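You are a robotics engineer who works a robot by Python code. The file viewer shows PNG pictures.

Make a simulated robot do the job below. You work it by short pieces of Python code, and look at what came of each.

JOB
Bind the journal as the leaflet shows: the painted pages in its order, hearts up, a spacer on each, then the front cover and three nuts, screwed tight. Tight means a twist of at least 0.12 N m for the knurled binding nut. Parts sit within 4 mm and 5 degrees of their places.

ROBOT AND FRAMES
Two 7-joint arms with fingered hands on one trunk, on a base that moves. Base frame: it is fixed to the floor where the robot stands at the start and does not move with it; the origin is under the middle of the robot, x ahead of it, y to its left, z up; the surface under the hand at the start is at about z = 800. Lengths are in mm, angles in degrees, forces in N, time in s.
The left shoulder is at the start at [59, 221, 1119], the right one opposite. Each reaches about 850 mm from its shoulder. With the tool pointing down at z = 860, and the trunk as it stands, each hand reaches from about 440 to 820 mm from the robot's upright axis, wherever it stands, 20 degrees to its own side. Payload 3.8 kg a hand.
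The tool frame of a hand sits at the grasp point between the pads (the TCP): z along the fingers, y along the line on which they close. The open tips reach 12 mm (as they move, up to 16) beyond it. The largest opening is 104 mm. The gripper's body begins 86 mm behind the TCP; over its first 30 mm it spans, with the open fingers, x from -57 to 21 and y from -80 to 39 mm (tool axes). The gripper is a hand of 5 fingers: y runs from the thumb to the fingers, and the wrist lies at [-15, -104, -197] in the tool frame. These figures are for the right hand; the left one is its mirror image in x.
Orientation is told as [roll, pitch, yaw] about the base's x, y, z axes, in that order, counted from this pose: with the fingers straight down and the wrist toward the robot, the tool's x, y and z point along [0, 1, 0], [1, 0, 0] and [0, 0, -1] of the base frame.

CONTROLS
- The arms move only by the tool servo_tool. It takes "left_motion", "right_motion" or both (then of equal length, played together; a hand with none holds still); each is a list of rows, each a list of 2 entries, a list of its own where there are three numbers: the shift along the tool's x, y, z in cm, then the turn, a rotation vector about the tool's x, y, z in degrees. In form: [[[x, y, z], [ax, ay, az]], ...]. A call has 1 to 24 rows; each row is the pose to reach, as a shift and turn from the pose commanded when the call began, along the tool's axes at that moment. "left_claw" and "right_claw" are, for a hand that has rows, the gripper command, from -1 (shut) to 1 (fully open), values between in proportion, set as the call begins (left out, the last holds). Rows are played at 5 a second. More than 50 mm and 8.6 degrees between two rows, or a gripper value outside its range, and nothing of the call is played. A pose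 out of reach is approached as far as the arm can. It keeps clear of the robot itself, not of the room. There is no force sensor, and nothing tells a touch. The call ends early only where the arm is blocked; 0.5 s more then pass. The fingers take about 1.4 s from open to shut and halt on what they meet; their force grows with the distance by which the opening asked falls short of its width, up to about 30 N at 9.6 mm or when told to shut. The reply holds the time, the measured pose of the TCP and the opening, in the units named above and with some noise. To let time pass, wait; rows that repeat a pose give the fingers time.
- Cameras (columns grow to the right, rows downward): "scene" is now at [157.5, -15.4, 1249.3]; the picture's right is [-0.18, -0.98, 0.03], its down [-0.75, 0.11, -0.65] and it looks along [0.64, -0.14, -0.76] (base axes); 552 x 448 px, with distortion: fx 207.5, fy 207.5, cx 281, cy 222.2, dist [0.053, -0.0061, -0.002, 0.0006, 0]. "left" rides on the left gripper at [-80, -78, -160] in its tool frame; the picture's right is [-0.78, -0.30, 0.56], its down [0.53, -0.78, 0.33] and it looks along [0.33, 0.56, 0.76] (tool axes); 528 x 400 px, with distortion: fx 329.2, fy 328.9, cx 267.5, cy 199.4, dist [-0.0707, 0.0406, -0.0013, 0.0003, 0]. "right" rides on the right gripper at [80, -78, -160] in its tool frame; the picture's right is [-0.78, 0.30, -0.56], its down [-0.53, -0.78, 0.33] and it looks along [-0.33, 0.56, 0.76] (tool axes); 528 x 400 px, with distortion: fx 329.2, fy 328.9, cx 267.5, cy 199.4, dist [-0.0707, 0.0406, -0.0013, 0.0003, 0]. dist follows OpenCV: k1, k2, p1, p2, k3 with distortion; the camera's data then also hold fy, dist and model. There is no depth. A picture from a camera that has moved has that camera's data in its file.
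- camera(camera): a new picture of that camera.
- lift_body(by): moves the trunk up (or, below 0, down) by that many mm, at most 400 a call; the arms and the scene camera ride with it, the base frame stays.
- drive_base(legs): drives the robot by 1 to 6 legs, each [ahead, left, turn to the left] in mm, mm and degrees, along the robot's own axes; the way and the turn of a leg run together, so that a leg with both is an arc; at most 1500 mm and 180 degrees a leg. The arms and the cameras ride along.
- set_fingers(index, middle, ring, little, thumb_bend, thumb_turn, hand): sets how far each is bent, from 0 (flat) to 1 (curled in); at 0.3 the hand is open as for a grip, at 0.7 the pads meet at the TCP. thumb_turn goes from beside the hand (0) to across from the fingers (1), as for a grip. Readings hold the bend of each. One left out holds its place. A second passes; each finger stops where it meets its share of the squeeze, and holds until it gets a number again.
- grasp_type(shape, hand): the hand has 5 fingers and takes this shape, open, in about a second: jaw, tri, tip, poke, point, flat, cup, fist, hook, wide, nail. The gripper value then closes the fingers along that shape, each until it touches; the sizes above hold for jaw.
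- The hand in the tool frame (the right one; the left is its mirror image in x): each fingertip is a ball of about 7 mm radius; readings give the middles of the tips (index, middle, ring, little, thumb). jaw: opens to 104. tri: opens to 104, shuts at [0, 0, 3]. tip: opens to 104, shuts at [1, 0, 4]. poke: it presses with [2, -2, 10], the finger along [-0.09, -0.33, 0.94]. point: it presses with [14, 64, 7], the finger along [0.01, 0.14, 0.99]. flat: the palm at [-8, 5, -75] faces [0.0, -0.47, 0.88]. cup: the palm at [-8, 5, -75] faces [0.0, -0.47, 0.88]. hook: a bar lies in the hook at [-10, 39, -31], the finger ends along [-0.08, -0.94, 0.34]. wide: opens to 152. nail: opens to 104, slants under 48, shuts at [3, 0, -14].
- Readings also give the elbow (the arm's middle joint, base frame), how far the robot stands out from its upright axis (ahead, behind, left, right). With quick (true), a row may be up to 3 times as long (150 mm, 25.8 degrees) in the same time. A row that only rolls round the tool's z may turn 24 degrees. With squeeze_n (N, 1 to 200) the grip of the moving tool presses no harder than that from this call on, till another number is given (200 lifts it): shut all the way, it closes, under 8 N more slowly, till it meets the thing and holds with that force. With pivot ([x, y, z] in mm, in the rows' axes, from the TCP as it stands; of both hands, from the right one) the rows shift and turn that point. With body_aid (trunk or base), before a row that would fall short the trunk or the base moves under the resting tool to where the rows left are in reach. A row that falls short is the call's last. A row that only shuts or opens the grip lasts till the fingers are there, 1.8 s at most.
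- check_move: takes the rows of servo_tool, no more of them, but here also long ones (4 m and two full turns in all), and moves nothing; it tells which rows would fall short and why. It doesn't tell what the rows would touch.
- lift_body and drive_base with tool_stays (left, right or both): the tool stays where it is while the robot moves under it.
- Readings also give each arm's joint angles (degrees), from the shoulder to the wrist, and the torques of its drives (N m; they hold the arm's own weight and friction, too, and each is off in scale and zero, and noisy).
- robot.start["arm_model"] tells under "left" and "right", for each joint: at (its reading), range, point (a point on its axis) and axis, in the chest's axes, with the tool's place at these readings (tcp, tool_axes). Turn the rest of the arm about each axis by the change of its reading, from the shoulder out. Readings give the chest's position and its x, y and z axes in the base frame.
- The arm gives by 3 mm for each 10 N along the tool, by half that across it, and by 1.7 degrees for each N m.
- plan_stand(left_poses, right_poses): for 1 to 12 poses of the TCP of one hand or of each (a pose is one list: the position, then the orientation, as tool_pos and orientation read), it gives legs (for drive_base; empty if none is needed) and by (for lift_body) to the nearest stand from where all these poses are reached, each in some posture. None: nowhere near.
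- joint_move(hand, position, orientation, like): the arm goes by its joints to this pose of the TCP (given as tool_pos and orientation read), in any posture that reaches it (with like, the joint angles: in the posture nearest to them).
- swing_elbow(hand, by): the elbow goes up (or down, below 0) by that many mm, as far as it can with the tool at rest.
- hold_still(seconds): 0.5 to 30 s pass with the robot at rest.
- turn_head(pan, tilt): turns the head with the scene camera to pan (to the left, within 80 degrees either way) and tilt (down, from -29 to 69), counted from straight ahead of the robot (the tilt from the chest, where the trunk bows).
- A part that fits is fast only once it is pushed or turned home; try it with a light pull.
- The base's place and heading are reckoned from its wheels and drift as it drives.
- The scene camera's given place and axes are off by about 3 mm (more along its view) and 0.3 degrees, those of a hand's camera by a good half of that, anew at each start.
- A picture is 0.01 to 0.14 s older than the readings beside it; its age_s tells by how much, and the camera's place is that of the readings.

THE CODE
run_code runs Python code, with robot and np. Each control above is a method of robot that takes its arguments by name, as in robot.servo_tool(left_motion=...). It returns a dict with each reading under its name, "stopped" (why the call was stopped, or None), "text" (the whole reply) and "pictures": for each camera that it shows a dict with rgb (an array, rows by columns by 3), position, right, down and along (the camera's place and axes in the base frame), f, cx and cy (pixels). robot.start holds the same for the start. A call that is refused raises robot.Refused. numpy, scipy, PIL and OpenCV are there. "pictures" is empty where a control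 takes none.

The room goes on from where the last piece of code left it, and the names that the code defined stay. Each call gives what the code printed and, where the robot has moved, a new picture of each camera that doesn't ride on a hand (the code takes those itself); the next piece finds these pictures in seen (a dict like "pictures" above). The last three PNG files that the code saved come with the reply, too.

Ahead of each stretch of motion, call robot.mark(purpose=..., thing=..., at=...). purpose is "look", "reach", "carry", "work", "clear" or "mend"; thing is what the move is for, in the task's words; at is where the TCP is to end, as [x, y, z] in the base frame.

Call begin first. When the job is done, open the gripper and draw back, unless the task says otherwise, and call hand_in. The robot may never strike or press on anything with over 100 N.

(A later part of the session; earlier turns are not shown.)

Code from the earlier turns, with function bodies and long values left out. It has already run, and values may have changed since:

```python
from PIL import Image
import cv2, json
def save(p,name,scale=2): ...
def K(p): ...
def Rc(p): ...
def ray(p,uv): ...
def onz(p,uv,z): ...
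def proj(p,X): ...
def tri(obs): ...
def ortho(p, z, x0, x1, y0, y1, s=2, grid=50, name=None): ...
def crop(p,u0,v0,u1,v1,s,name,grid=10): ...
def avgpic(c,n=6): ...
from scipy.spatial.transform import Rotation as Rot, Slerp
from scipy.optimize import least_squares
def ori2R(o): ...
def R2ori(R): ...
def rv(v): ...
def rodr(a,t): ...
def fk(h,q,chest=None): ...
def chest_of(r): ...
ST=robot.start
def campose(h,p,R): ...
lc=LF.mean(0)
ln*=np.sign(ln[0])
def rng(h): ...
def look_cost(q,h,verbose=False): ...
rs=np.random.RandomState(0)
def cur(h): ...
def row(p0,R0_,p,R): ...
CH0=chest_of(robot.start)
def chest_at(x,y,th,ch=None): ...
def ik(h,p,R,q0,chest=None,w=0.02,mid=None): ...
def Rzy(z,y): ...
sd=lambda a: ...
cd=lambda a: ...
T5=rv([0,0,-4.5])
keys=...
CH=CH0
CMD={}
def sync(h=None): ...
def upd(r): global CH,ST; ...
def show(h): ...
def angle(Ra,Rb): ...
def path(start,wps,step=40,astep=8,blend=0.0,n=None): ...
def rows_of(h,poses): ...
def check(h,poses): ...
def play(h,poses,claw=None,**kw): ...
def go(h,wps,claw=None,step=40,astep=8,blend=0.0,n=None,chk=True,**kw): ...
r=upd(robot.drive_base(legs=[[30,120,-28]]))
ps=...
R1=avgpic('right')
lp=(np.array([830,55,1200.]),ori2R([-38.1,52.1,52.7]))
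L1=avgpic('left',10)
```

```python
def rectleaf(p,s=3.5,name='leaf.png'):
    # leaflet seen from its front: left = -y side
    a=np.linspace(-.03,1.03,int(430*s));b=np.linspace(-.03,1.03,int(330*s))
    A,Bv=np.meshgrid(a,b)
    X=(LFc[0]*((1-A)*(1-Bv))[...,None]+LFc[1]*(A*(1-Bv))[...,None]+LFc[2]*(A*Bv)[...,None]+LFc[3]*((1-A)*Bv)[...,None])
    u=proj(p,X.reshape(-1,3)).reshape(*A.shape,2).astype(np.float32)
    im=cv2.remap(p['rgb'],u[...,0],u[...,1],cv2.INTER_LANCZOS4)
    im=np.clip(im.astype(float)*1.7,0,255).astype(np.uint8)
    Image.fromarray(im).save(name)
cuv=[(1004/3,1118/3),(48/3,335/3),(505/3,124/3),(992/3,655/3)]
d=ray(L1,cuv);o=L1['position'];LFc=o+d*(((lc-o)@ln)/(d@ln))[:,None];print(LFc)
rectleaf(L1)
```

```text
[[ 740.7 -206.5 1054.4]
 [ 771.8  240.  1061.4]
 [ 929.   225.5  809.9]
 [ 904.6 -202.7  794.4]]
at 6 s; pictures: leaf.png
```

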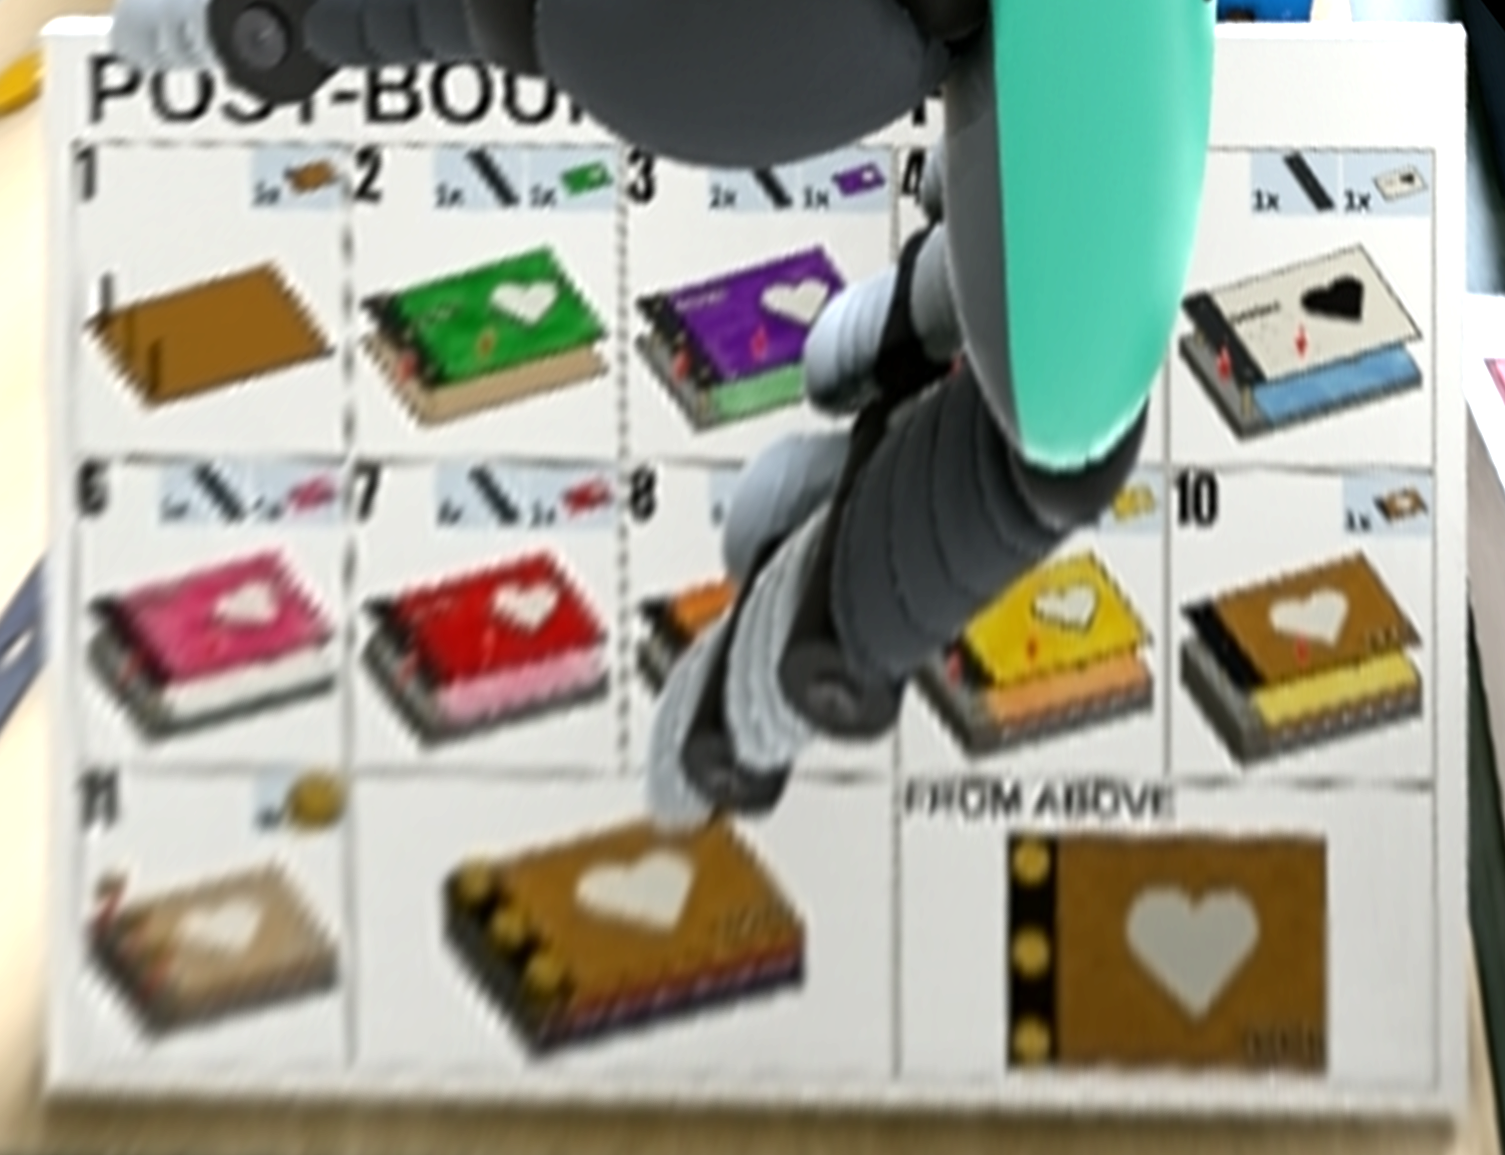

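```python
def base_now(): return np.array(ST['robot x, y, heading'],float)
def virt(st,p,R):
    b=base_now();Rb=rv([0,0,b[2]]);Rs=rv([0,0,st[2]]);M=Rb@Rs.T
    return M@(np.array(p,float)-np.array([st[0],st[1],0]))+np.array([b[0],b[1],0]),M@R
def vcheck(st,seq,h='right'):
    r=robot.check_move(**{h+'_motion':rows_of(h,[virt(st,*s) for s in seq])});return r['text'].split('\n')[0][:260]
al=25
Rg=T5@Rzy([0,cd(al),-sd(al)],[1,0,0]);Rp=T5@rv([-12,0,0])@Rzy([-sd(al),cd(al),0],[0,0,-1]);Rs_=ori2R([0,0,85])
def pageseq(x):
    y=75-(x-402)*.078
    return [((x,y-60,960),Rg),((x,y,925),Rg),((x,y,985),Rg),((x,y-180,1000),Rg),((495,-205,930),Rp),((495,-205,860),Rp),((510,-260,880),Rp)]
def spseq(p,yaw): return [((p[0],p[1],880),ori2R([0,0,yaw])),((p[0],p[1],805),ori2R([0,0,yaw])),((p[0],p[1],890),ori2R([0,0,yaw])),((465,-53,890),Rs_),((465,-53,815),Rs_),((465,-53,920),Rs_)]
for st in [(0,0,0),(-20,50,0),(-30,60,5),(0,60,-5)]:
    print(st)
    print(' green+D',vcheck(st,pageseq(602)+spseq((437,-270),85)))
    print(' pink+A',vcheck(st,pageseq(402)+spseq((372,-42),-5)))
    print(' blue+E',vcheck(st,pageseq(668)+spseq((580,-320),98)))
    print(' white+F',vcheck(st,pageseq(500)+spseq((715,-305),0)))
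    print(' red+B',vcheck(st,pageseq(568)+spseq((615,-9),85)))
```

```text
(0, 0, 0)
 green+D right hand would fall short: row 8, 9, 10, 11, 12, 13 (row 8: joint 7 at its end (1 is at the shoulder); short by 31.0 mm and 70.0 degrees; another posture of the arm reaches the last pose; with body_aid the robot looks for a place from which the rows are in r
 pink+A right hand would fall short: row 4, 5, 11, 12, 13 (row 4: joint 4 at its end (1 is at the shoulder); short by 148.0 mm and 0.0 degrees; another posture of the arm reaches the last pose; with body_aid the robot looks for a place from which the rows are in reach
 blue+E right hand would fall short: row 8, 9, 10, 11, 12, 13 (row 8: joint 7 at its end (1 is at the shoulder); short by 50.0 mm and 97.0 degrees; another posture of the arm reaches the last pose; with body_aid the robot looks for a place from which the rows are in r
 white+F right hand would fall short: row 11, 12, 13 (row 11: joint 7 at its end (1 is at the shoulder); short by 244.0 mm and 58.0 degrees; another posture of the arm reaches the last pose; with body_aid the robot looks for a place from which the rows are in reach)
 red+B right hand would fall short: row 8, 9, 10, 11, 12, 13 (row 8: joint 7 at its end (1 is at the shoulder); short by 101.0 mm and 62.0 degrees; another posture of the arm reaches the last pose; with body_aid the robot looks for a place from which the rows are in 
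(-20, 50, 0)
 green+D right hand would fall short: row 8, 9, 10, 11, 12, 13 (row 8: joint 7 at its end (1 is at the shoulder); short by 35.0 mm and 81.0 degrees; another posture of the arm reaches the last pose; with body_aid the robot looks for a place from which the rows are in r
 pink+A right hand would fall short: row 11, 12, 13 (row 11: joint 7 at its end (1 is at the shoulder); short by 31.0 mm and 30.0 degrees; another posture of the arm reaches the last pose; with body_aid the robot looks for a place from which the rows are in reach)
 blue+E right hand would fall short: row 8, 9, 10, 11, 12, 13 (row 8: joint 7 at its end (1 is at the shoulder); short by 57.0 mm and 110.0 degrees; another posture of the arm reaches the last pose; with body_aid the robot looks for a place from which the rows are in 
 white+F right hand would fall short: row 11, 12, 13 (row 11: joint 7 at its end (1 is at the shoulder); short by 323.0 mm and 78.0 degrees; another posture of the arm reaches the last pose; with body_aid the robot looks for a place from which the rows are in reach)
 red+B right hand would fall short: row 8, 9, 10, 11, 12, 13 (row 8: joint 7 at its end (1 is at the shoulder); short by 118.0 mm and 74.0 degrees; another posture of the arm reaches the last pose; with body_aid the robot looks for a place from which the rows are in 
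(-30, 60, 5)
 green+D right hand would fall short: row 8, 9, 10, 11, 12, 13 (row 8: joint 7 at its end (1 is at the shoulder); short by 36.0 mm and 83.0 degrees; another posture of the arm reaches the last pose; with body_aid the robot looks for a place from which the rows are in r
 pink+A right hand would fall short: row 4, 10, 11, 12, 13 (row 4: joint 4 at its end (1 is at the shoulder); short by 170.0 mm and 0.0 degrees; another posture of the arm reaches the last pose; with body_aid the robot looks for a place from which the rows are in reac
 blue+E right hand would fall short: row 8, 9, 10, 11, 12, 13 (row 8: joint 7 at its end (1 is at the shoulder); short by 58.0 mm and 111.0 degrees; another posture of the arm reaches the last pose; with body_aid the robot looks for a place from which the rows are in 
 white+F right hand would fall short: row 9, 11, 12, 13 (row 9: joint 7 at its end (1 is at the shoulder); short by 4.0 mm and 0.0 degrees; another posture of the arm reaches the last pose; with body_aid the robot looks for a place from which the rows are in reach)
 red+B right hand would fall short: row 8, 9, 10, 11, 12, 13 (row 8: joint 7 at its end (1 is at the shoulder); short by 119.0 mm and 73.0 degrees; another posture of the arm reaches the last pose; with body_aid the robot looks for a place from which the rows are in 
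(0, 60, -5)
 green+D right hand would fall short: row 8, 9, 10, 11, 12, 13 (row 8: joint 7 at its end (1 is at the shoulder); short by 35.0 mm and 81.0 degrees; another posture of the arm reaches the last pose; with body_aid the robot looks for a place from which the rows are in r
 pink+A right hand would fall short: row 11, 12, 13 (row 11: joint 7 at its end (1 is at the shoulder); short by 32.0 mm and 32.0 degrees; another posture of the arm reaches the last pose; with body_aid the robot looks for a place from which the rows are in reach)
 blue+E right hand would fall short: row 8, 9, 10, 11, 12, 13 (row 8: joint 7 at its end (1 is at the shoulder); short by 57.0 mm and 111.0 degrees; another posture of the arm reaches the last pose; with body_aid the robot looks for a place from which the rows are in 
 white+F right hand would fall short: row 9, 11, 12, 13 (row 9: joint 7 at its end (1 is at the shoulder); short by 12.0 mm and 0.0 degrees; another posture of the arm reaches the last pose; with body_aid the robot looks for a place from which the rows are in reach)
 red+B right hand would fall short: row 8, 9, 10, 11, 12, 13 (row 8: joint 7 at its end (1 is at the shoulder); short by 118.0 mm and 74.0 degrees; another posture of the arm reaches the last pose; with body_aid the robot looks for a place from which the rows are in
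at 6 s; pictures: scene
```

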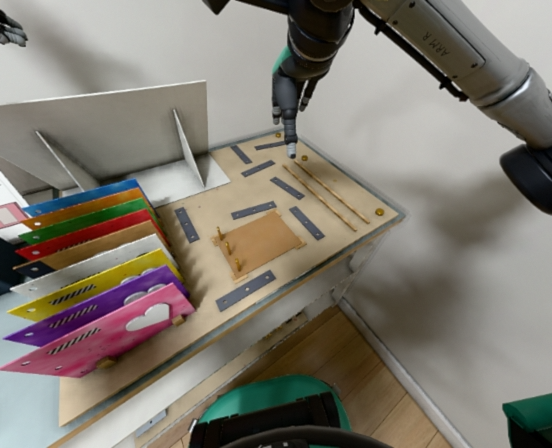

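```python
def leg_to(x,y,th):
    b=base_now();d=rv([0,0,-b[2]])[:2,:2]@np.array([x-b[0],y-b[1]]);t=np.radians(th-b[2])
    V=np.eye(2) if abs(t)<1e-4 else np.array([[np.sin(t)/t,-(1-np.cos(t))/t],[(1-np.cos(t))/t,np.sin(t)/t]])
    a=np.linalg.solve(V,d);return [float(a[0]),float(a[1]),float(th-b[2])]
robot.mark(purpose='reach',thing='the green page (working stand)',at=[495,-37,1065])
r=upd(robot.drive_base(legs=[leg_to(-20,50,0)]));sync();print(base_now());show('left');show('right')
S2=avgpic('scene');R2=avgpic('right');L2=avgpic('left')
save(S2,'scene.png',3);save(R2,'right.png');save(L2,'left.png')
```

```text
[-21.4  54.4  -1. ]
left t 7.5 pos [696.7, 346.2, 1199.8] ori [-38.0, 52.1, 79.2] open 103.8 q [112.1, 27.6, -42.3, 33.8, 60.9, -98.6, 109.1] elbow [302.9, 386.1, 1193.4]
right t 7.5 pos [491.6, -42.4, 1064.7] ori [0.1, 0.1, -0.8] open 103.8 q [95.8, 37.3, -60.3, 112.0, -119.3, 102.7, -117.2] elbow [282.5, -330.7, 1112.5]
at 7 s; pictures: scene, scene.png, right.png, left.png
```

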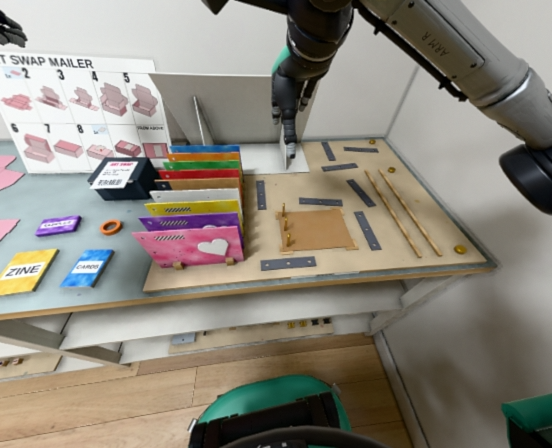

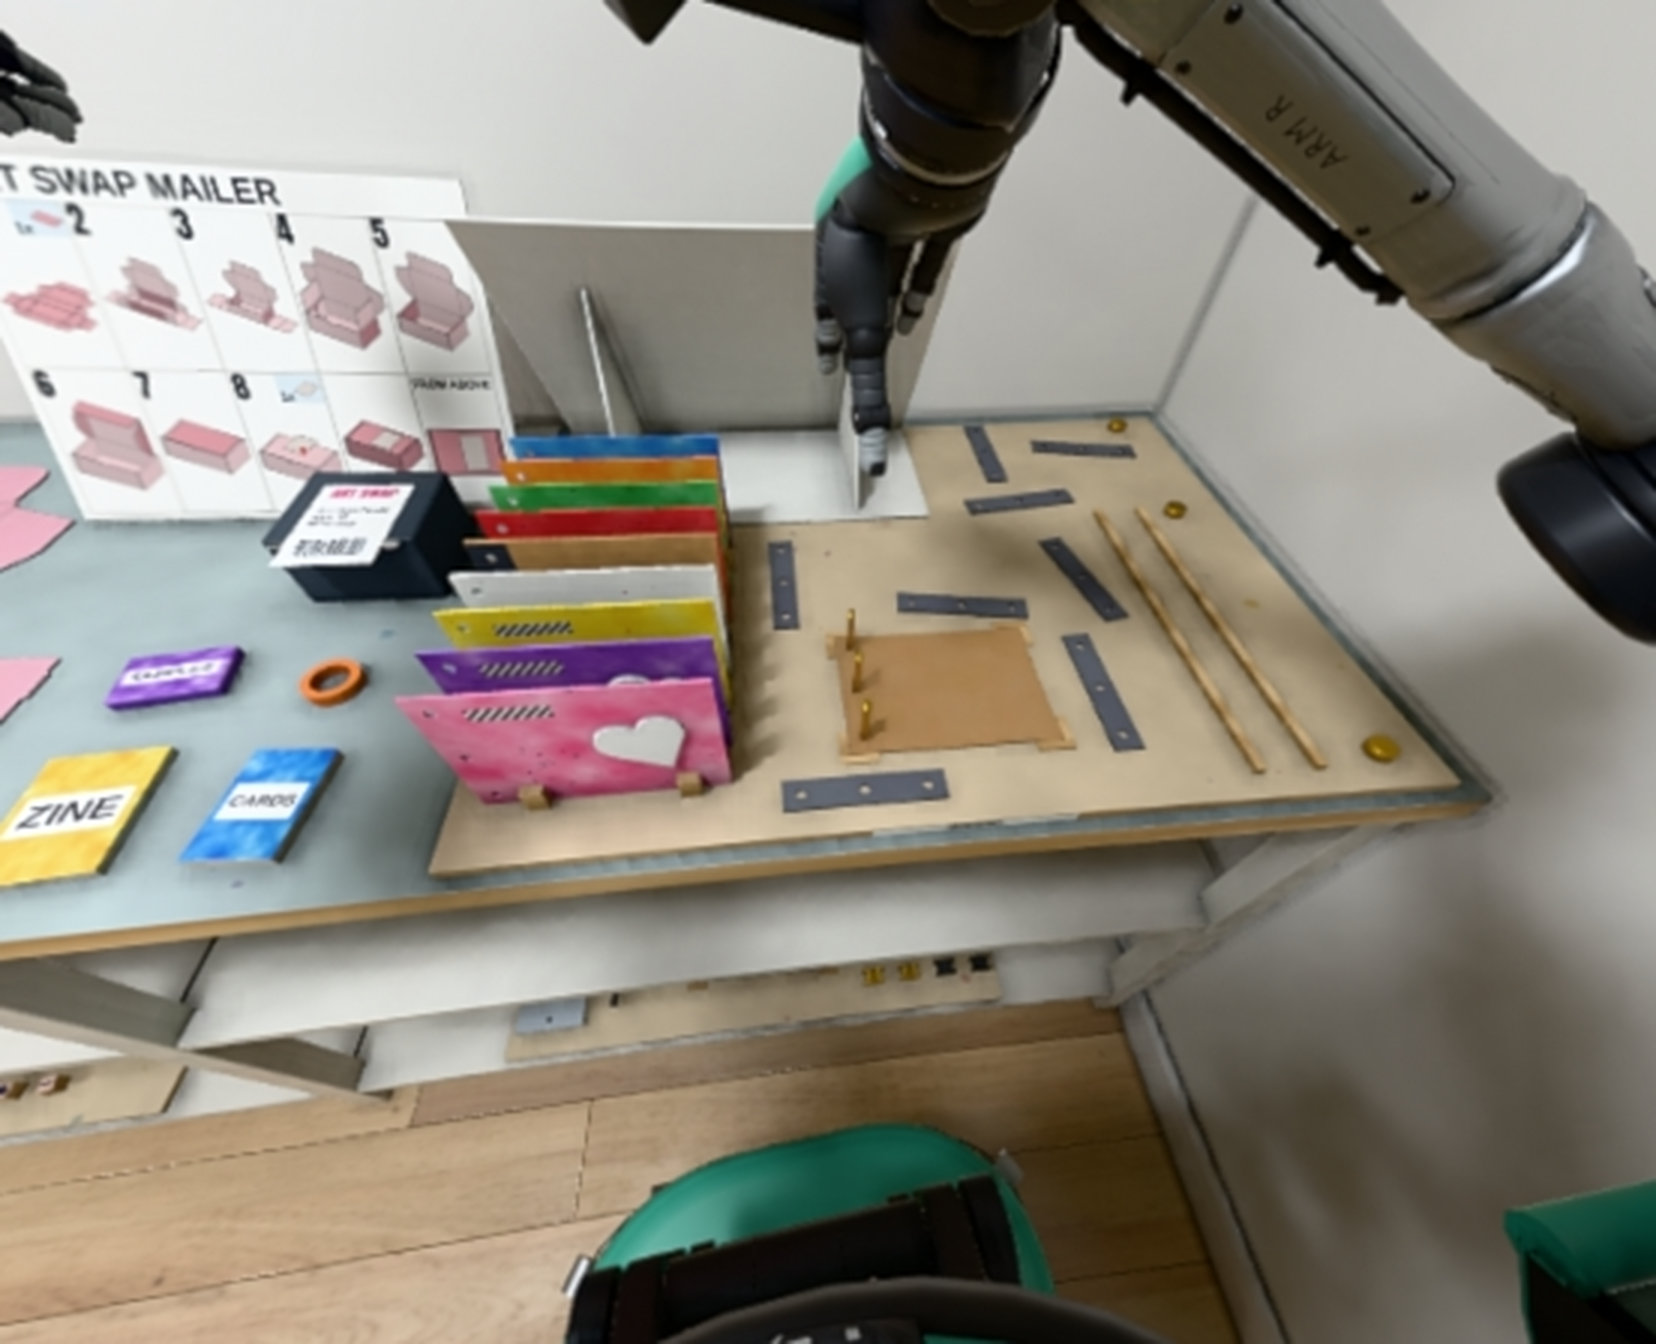

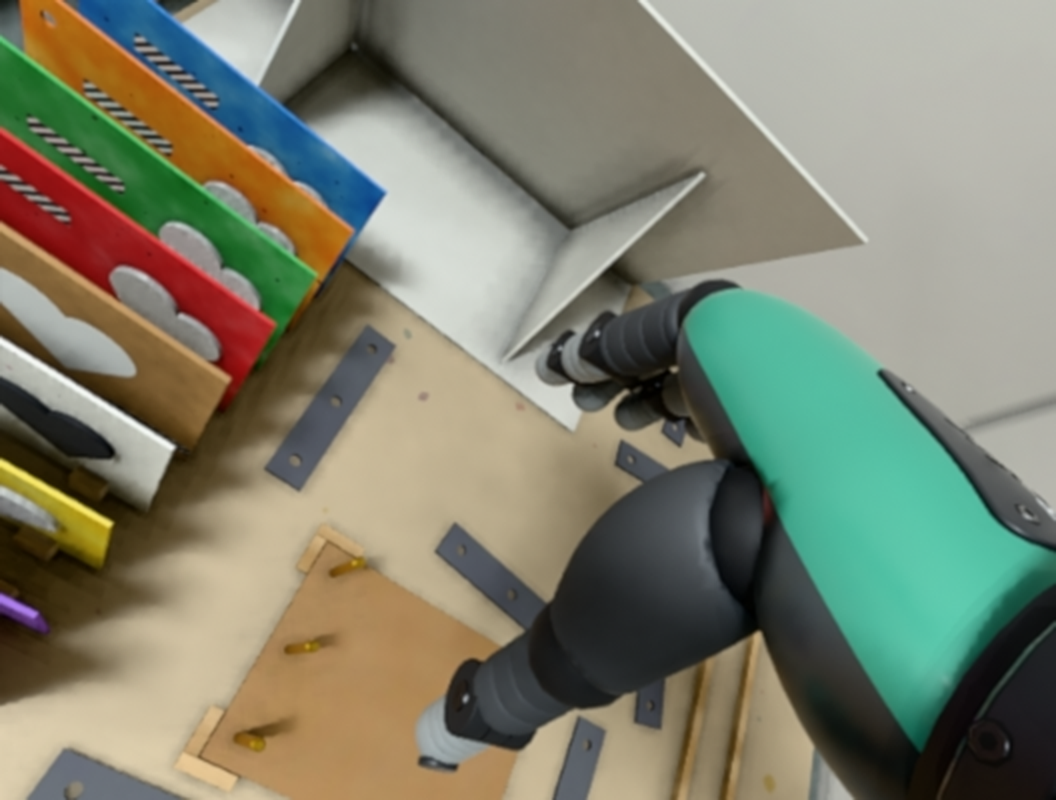

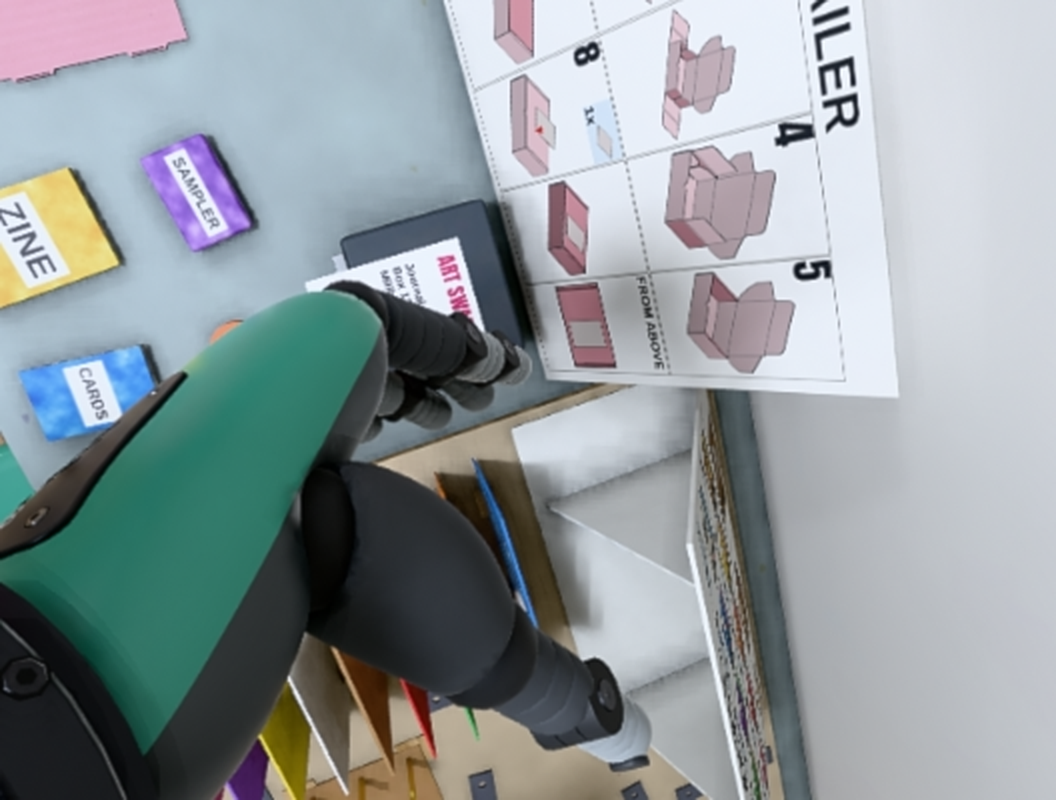

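```python
TG=np.array([[400,-35,820],[530,-45,820],[400,-35,900],[530,-45,900],[400,-90,890],[530,-100,890.]])
def boxd(p,lo,hi):
    d=np.maximum(np.array(lo)-p,p-np.array(hi));return np.where((d>0).any(-1),np.linalg.norm(np.maximum(d,0),axis=-1),d.max(-1))
HP=np.array([[0,0,3],[25,5,0],[42,10,-12],[0,25,-45],[35,25,-45],[0,-35,-50],[0,-60,-100],[-80,-78,-160],[15,-104,-197]])
def obs_cost(q,verbose=False):
    p,R,pts,ax=fk('left',q);c=campose('left',p,R)
    cc=(TG-c['position'])@Rc(c).T;z=np.maximum(cc[:,2],30)
    u=534-(cc[:,0]/z*329+267);v=cc[:,1]/z*329+199
    pen=np.r_[np.maximum(0,20-u),np.maximum(0,u-510),np.maximum(0,15-v),np.maximum(0,v-385),np.maximum(0,np.minimum(u-225,v-130))]
    hp=p+HP@R.T;rad=np.array([15,15,15,22,22,22,30,45,55])
    k1=boxd(hp,[385,-300,700],[690,262,1020])-rad;k2=boxd(hp,[280,-600,700],[750,80,1230])-rad
    cp=c['position'];occ=[]
    for t in TG[:2]:
        s=(55-t[1])/(cp[1]-t[1]) if cp[1]>60 else 0;X=t+s*(cp-t);occ.append(max(0,min(965-X[2],X[0]-385)) if s>0 else 0)
    dist=np.linalg.norm(cp-[465,-53,870])
    lo,hi=rng('left').T;m=(lo+hi)/2;hw=(hi-lo)/2
    if verbose: print('dist',round(dist),'cam',cp,'tcp',p,R2ori(R),'u',534-u,'v',v,'elbow',pts[3],'k',k1.min().round(),k2.min().round())
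    return np.r_[dist*.05,pen*.2,np.maximum(0,20-k1)*.5,np.maximum(0,20-k2)*.5,np.array(occ)*.3,5*((q-m)/hw)**4,max(0,300-pts[3][1])*.1]
lo,hi=rng('left')[:,0]+8,rng('left')[:,1]-8
res=[]
for i in range(30):
    q0=np.clip(np.array([80,50,-30,100,60,-90,60.])+rs.randn(7)*(35 if i else 0),lo+1,hi-1)
    s=least_squares(obs_cost,q0,bounds=(lo,hi),max_nfev=80);res.append((s.cost,s.x))
res.sort(key=lambda a:a[0])
for c,q in res[:20:3]: print(round(c),q);obs_cost(q,True)
```

```text
136 [-11.3  35.4 -50.8 118.4  59.6  62.2 -65.2]
dist 326 cam [167.7  54.8 790.3] tcp [347.9 117.7 830.8] [ 12.8 -75.4 -17.2] u [516.4 488.5 430.  433.4 517.8 490.5] v [145.  183.7  59.3 123.2  12.   95.9] elbow [-30.7 422.4 876.1] k 19.0 17.0
174 [  -5.1   31.8  -57.8  115.8 -103.8  -69.9    9.7]
dist 368 cam [198.6 132.9 698. ] tcp [349.7 169.8 815.9] [102.7  -3.6 -49.2] u [102.  196.4  64.2 159.1  21.5 130.9] v [ 6.  14.6 88.9 72.6 27.5 28.9] elbow [-10.  404.5 860.8] k 18.0 16.0
194 [ 85.3  64.3 -77.2 136.   94.4 -70.1   4.4]
dist 380 cam [ 237.8  165.2 1082.7] tcp [294.4 146.6 896.9] [-11.2  13.3 -70.8] u [185.9  88.1 132.9  18.8 143.3  36.2] v [100.1 119.2  49.4  79.7   5.7  38.9] elbow [ 193.9  519.8 1084.7] k 17.0 15.0
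202 [109.4  52.7 -77.4 113.1  88.3 -71.5   5.6]
dist 399 cam [ 350.   144.3 1197.2] tcp [ 483.5  146.3 1054.8] [ 11.3   0.9 -54.6] u [518.8 391.3 502.6 360.  505.3 368.1] v [103.9 120.5  64.   93.3  12.4  53.1] elbow [ 240.5  483.2 1155.9] k 17.0 18.0
202 [109.4  52.7 -77.4 113.1  88.3 -71.5   5.6]
dist 399 cam [ 350.   144.3 1197.2] tcp [ 483.5  146.3 1054.8] [ 11.3   0.9 -54.6] u [518.8 391.3 502.6 360.  505.3 368.1] v [103.9 120.4  64.   93.3  12.4  53.1] elbow [ 240.5  483.2 1155.9] k 17.0 18.0
213 [ 57.4  55.5 -31.5 122.7  84.9 -52.8   7.6]
dist 410 cam [ 335.3  194.8 1170.3] tcp [ 471.7  114.9 1055.8] [-12.2 -28.7 -46.7] u [518.3 393.8 505.9 373.2 516.6 391.9] v [317.9 285.7 263.2 242.1 227.7 216.6] elbow [ 192.6  501.  1015.1] k 18.0 18.0
388 [110.4  11.  -53.8  66.2 119.1 -81.2 115.9]
dist 552 cam [ 557.2   20.9 1409.3] tcp [ 449.2 -103.6 1304.8] [-90.9  63.3 -29. ] u [20.8 23.6 29.1 33.3 75.2 84. ] v [106.8   8.8 123.7  14.5 123.5  25.2] elbow [ 325.1  299.5 1186.6] k 224.0 14.0
at 7 s; pictures: none, as the robot has not moved
```

```python
op=(np.array([476,146,1060.]),ori2R([7,1,-60]))
print(proj(campose('left',*op),TG).round(), campose('left',*op)['position'])
mid=((600,290,1175),Slerp([0,1],Rot.from_matrix([CMD['left'][1],op[1]]))(.5).as_matrix())
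robot.mark(purpose='look',thing='the posts (park the left hand so that its camera watches them)',at=op[0].tolist())
go('left',[mid,op],claw=-0.9,blend=2)
L3=avgpic('left');save(L3,'left.png',3)
```

```text
[[472. 124.]
 [364. 141.]
 [457.  89.]
 [336. 115.]
 [455.  47.]
 [341.  80.]] [ 352.7  161.8 1210.4]
left t 12.2 pos [474.2, 146.1, 1060.2] ori [7.4, 1.0, -60.0] open 4.8 q [82.0, 42.7, -43.5, 110.6, 81.0, -90.2, -2.2] elbow [268.0, 450.5, 1067.3]
at 12 s; pictures: scene, left.png
```

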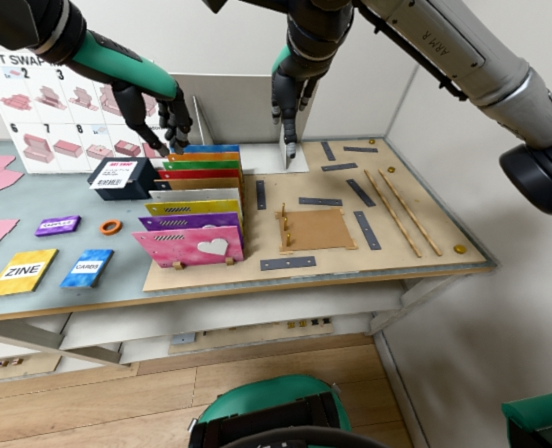

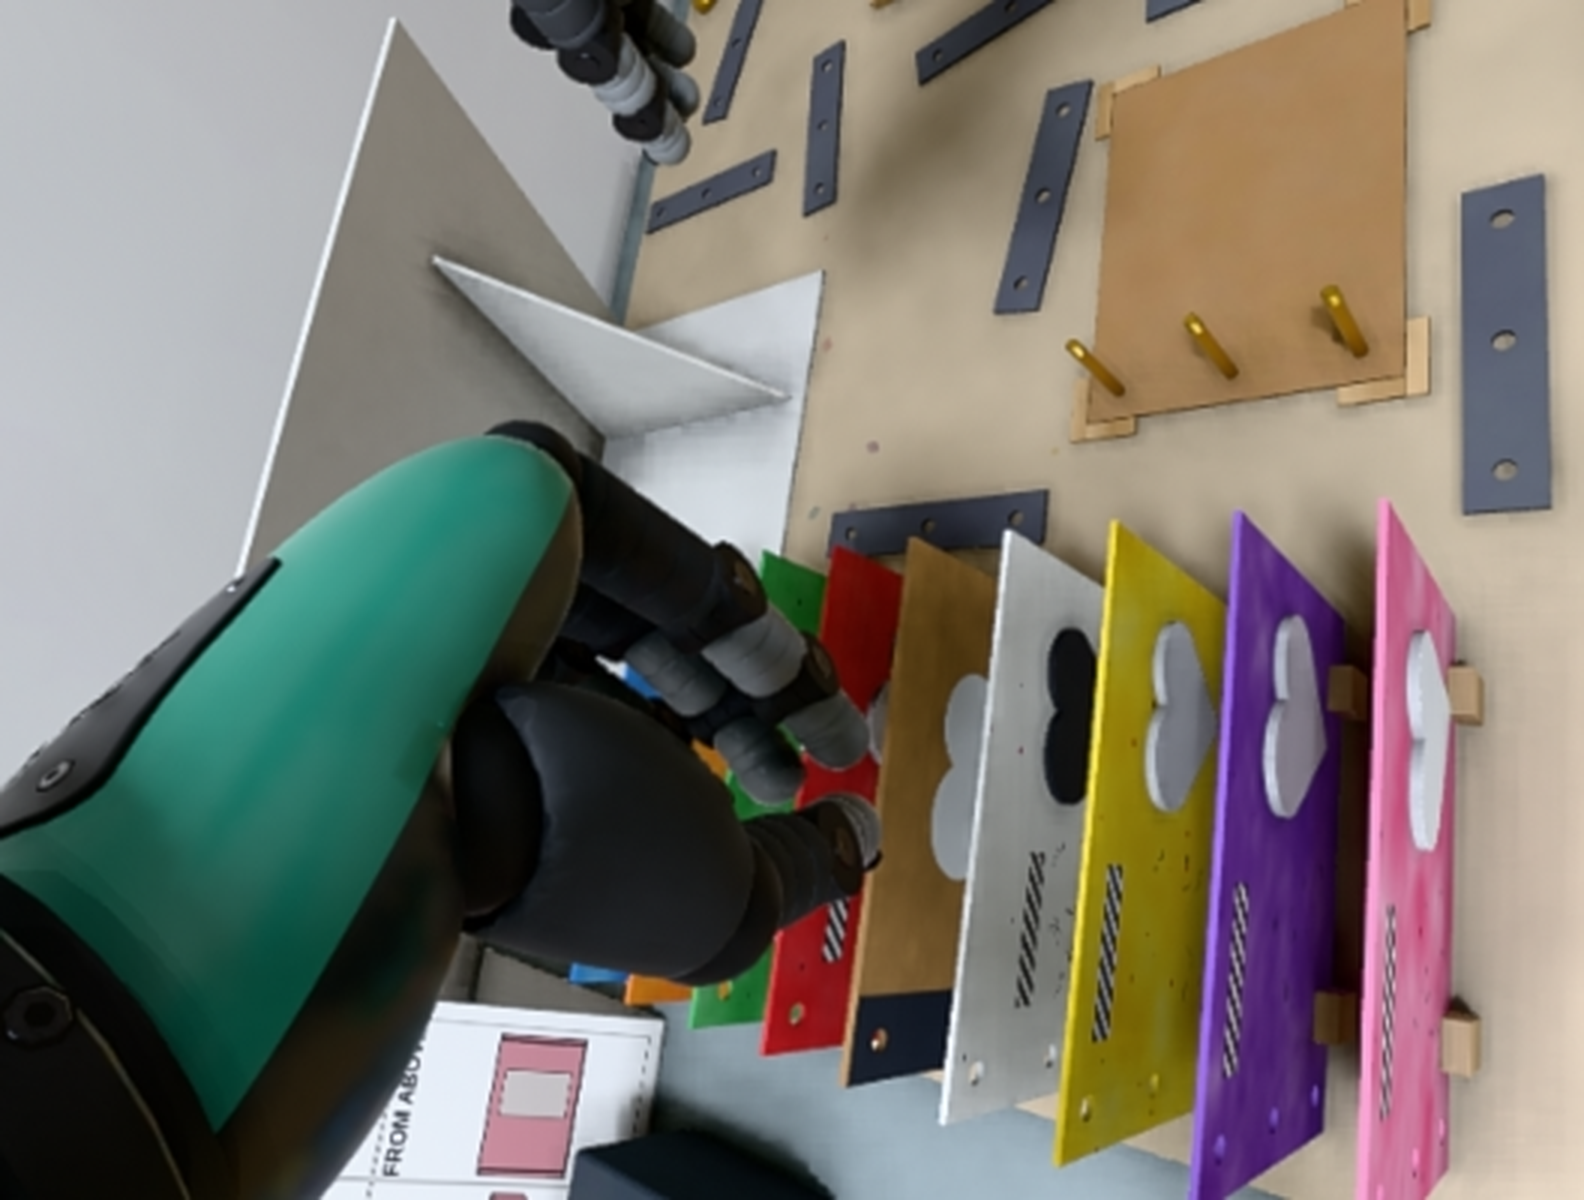

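```python
S3=avgpic('scene',10);R3=avgpic('right',10);L3=avgpic('left',10)
crop(L3,340,50,528,190,7,'c1.png')
crop(R3,0,240,200,400,7,'c2.png')
crop(S3,220,130,360,280,8,'c3.png')
a=robot.camera(camera='left')['pictures']['left'];b=robot.camera(camera='left')['pictures']['left'];print(a['position'],b['position'],a['along']*1000,b['along']*1000,L3['position'])
print(np.std(a['rgb'].astype(float)-b['rgb']))
```

```text
[ 350.1  162.5 1209.5] [ 350.1  162.5 1209.5] [ 641.7 -256.4 -722.9] [ 641.7 -256.4 -722.9] [ 350.1  162.5 1209.5]
1.7403662283595744
at 12 s; pictures: c1.png, c2.png, c3.png
```

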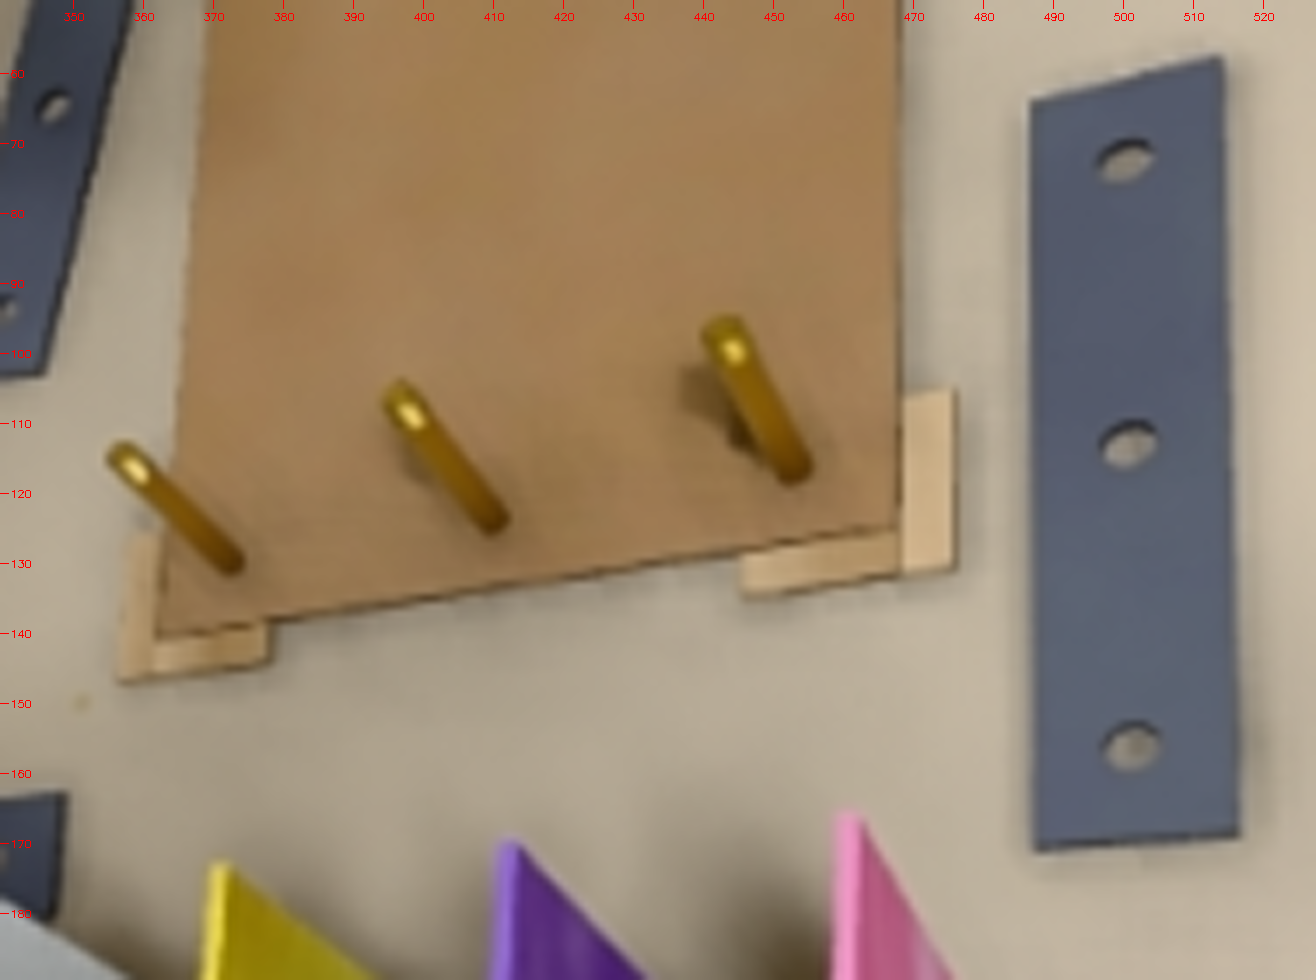

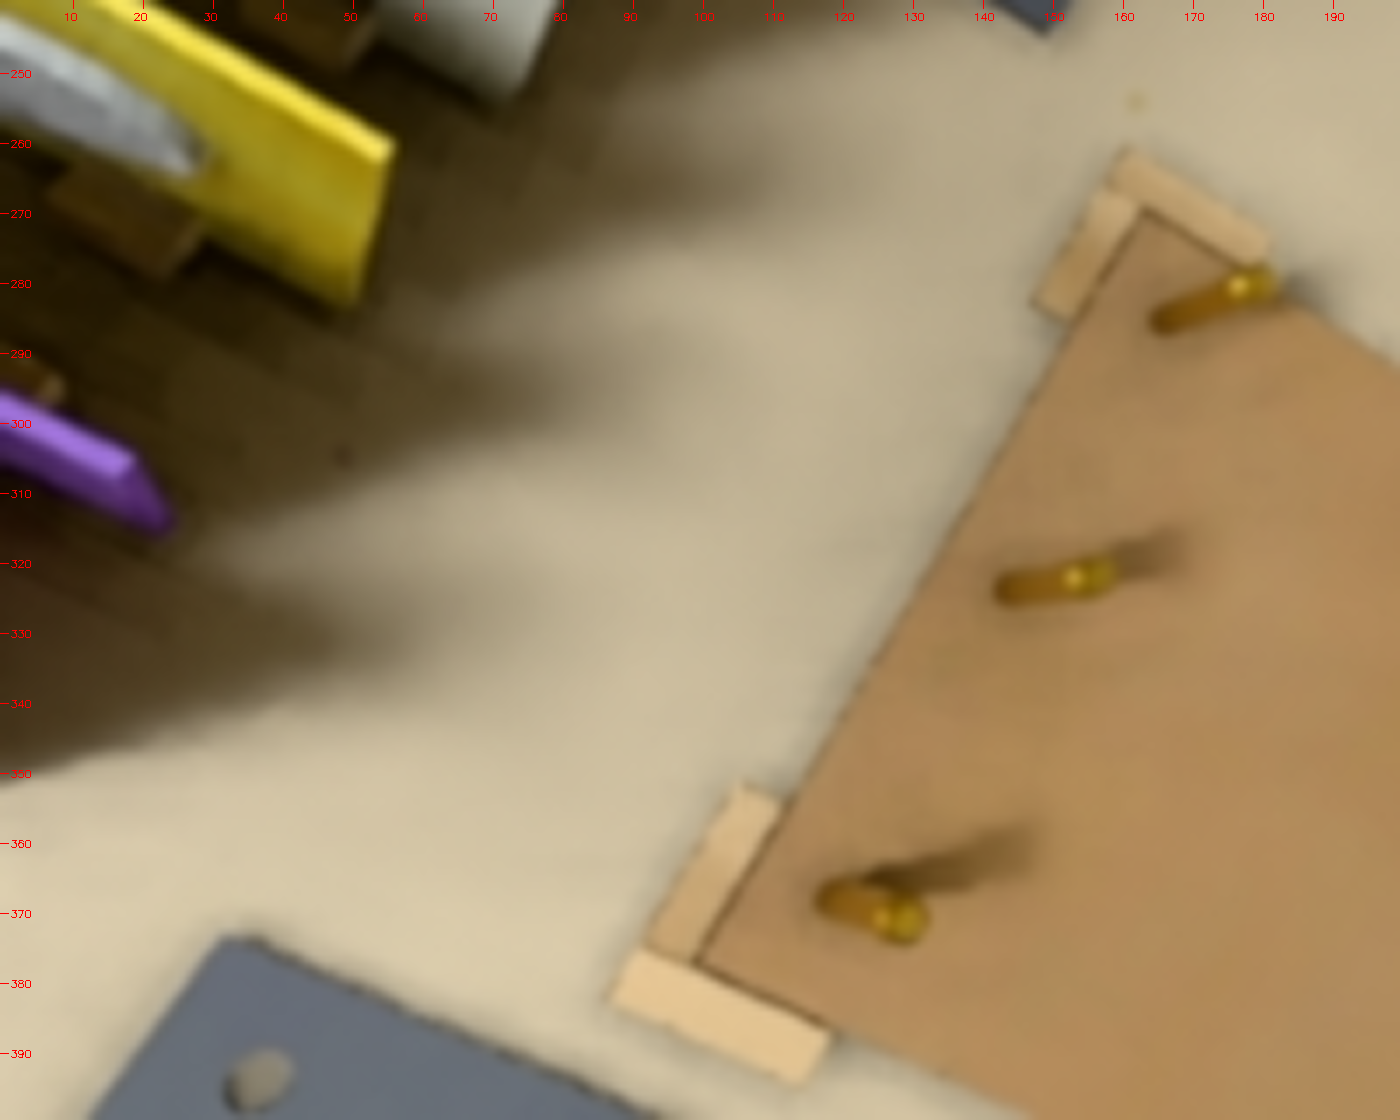

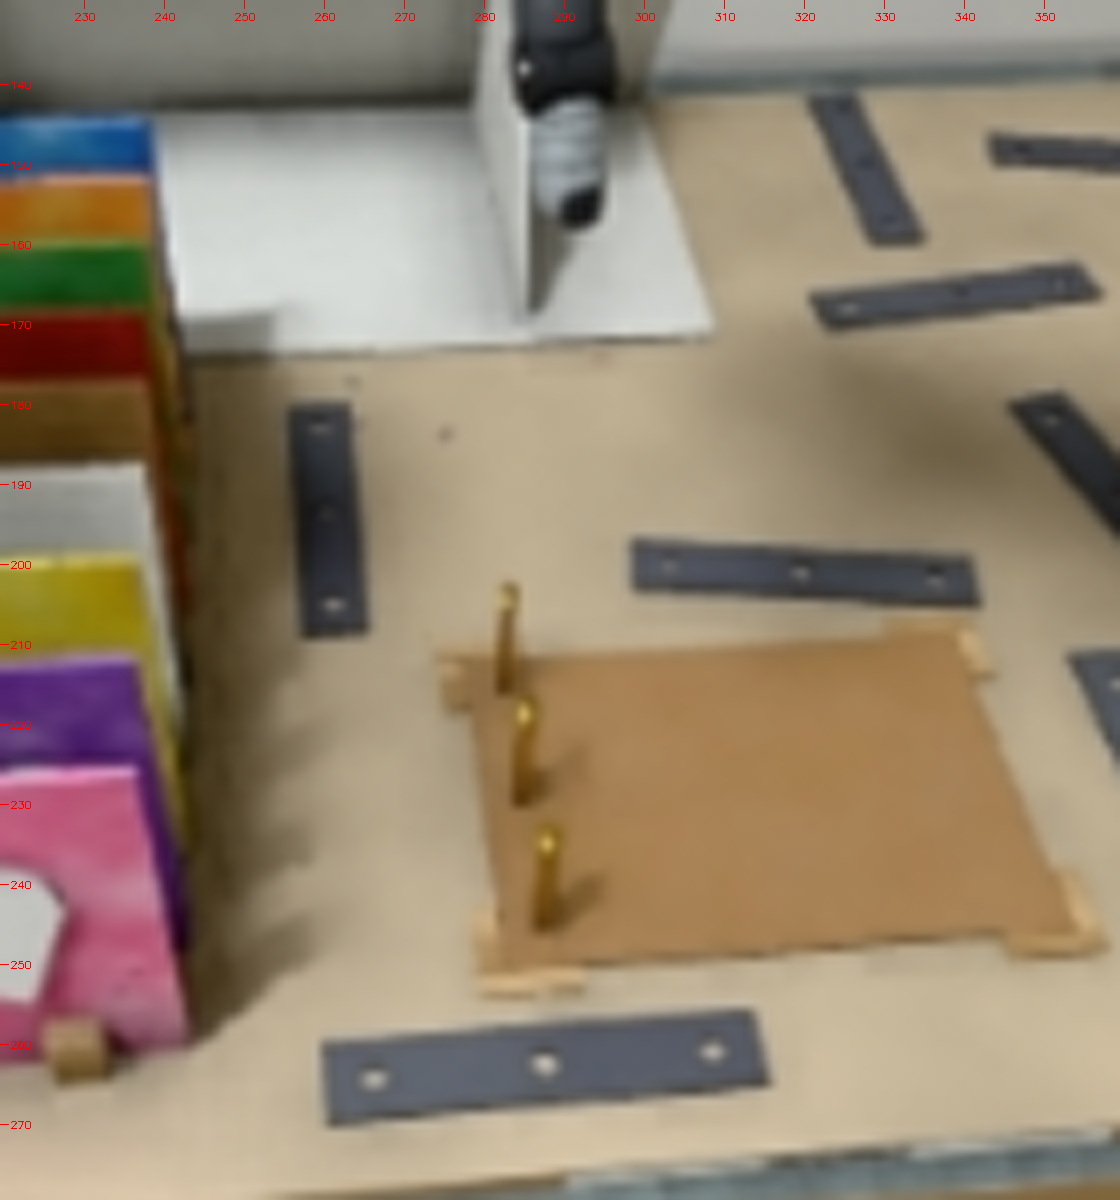

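```python
crop(L3,200,0,380,200,6,'c1.png')
crop(R3,90,80,330,320,5,'c2.png')
crop(L3,260,160,528,400,5,'c3.png')
```

```text
at 12 s; pictures: c1.png, c2.png, c3.png
```

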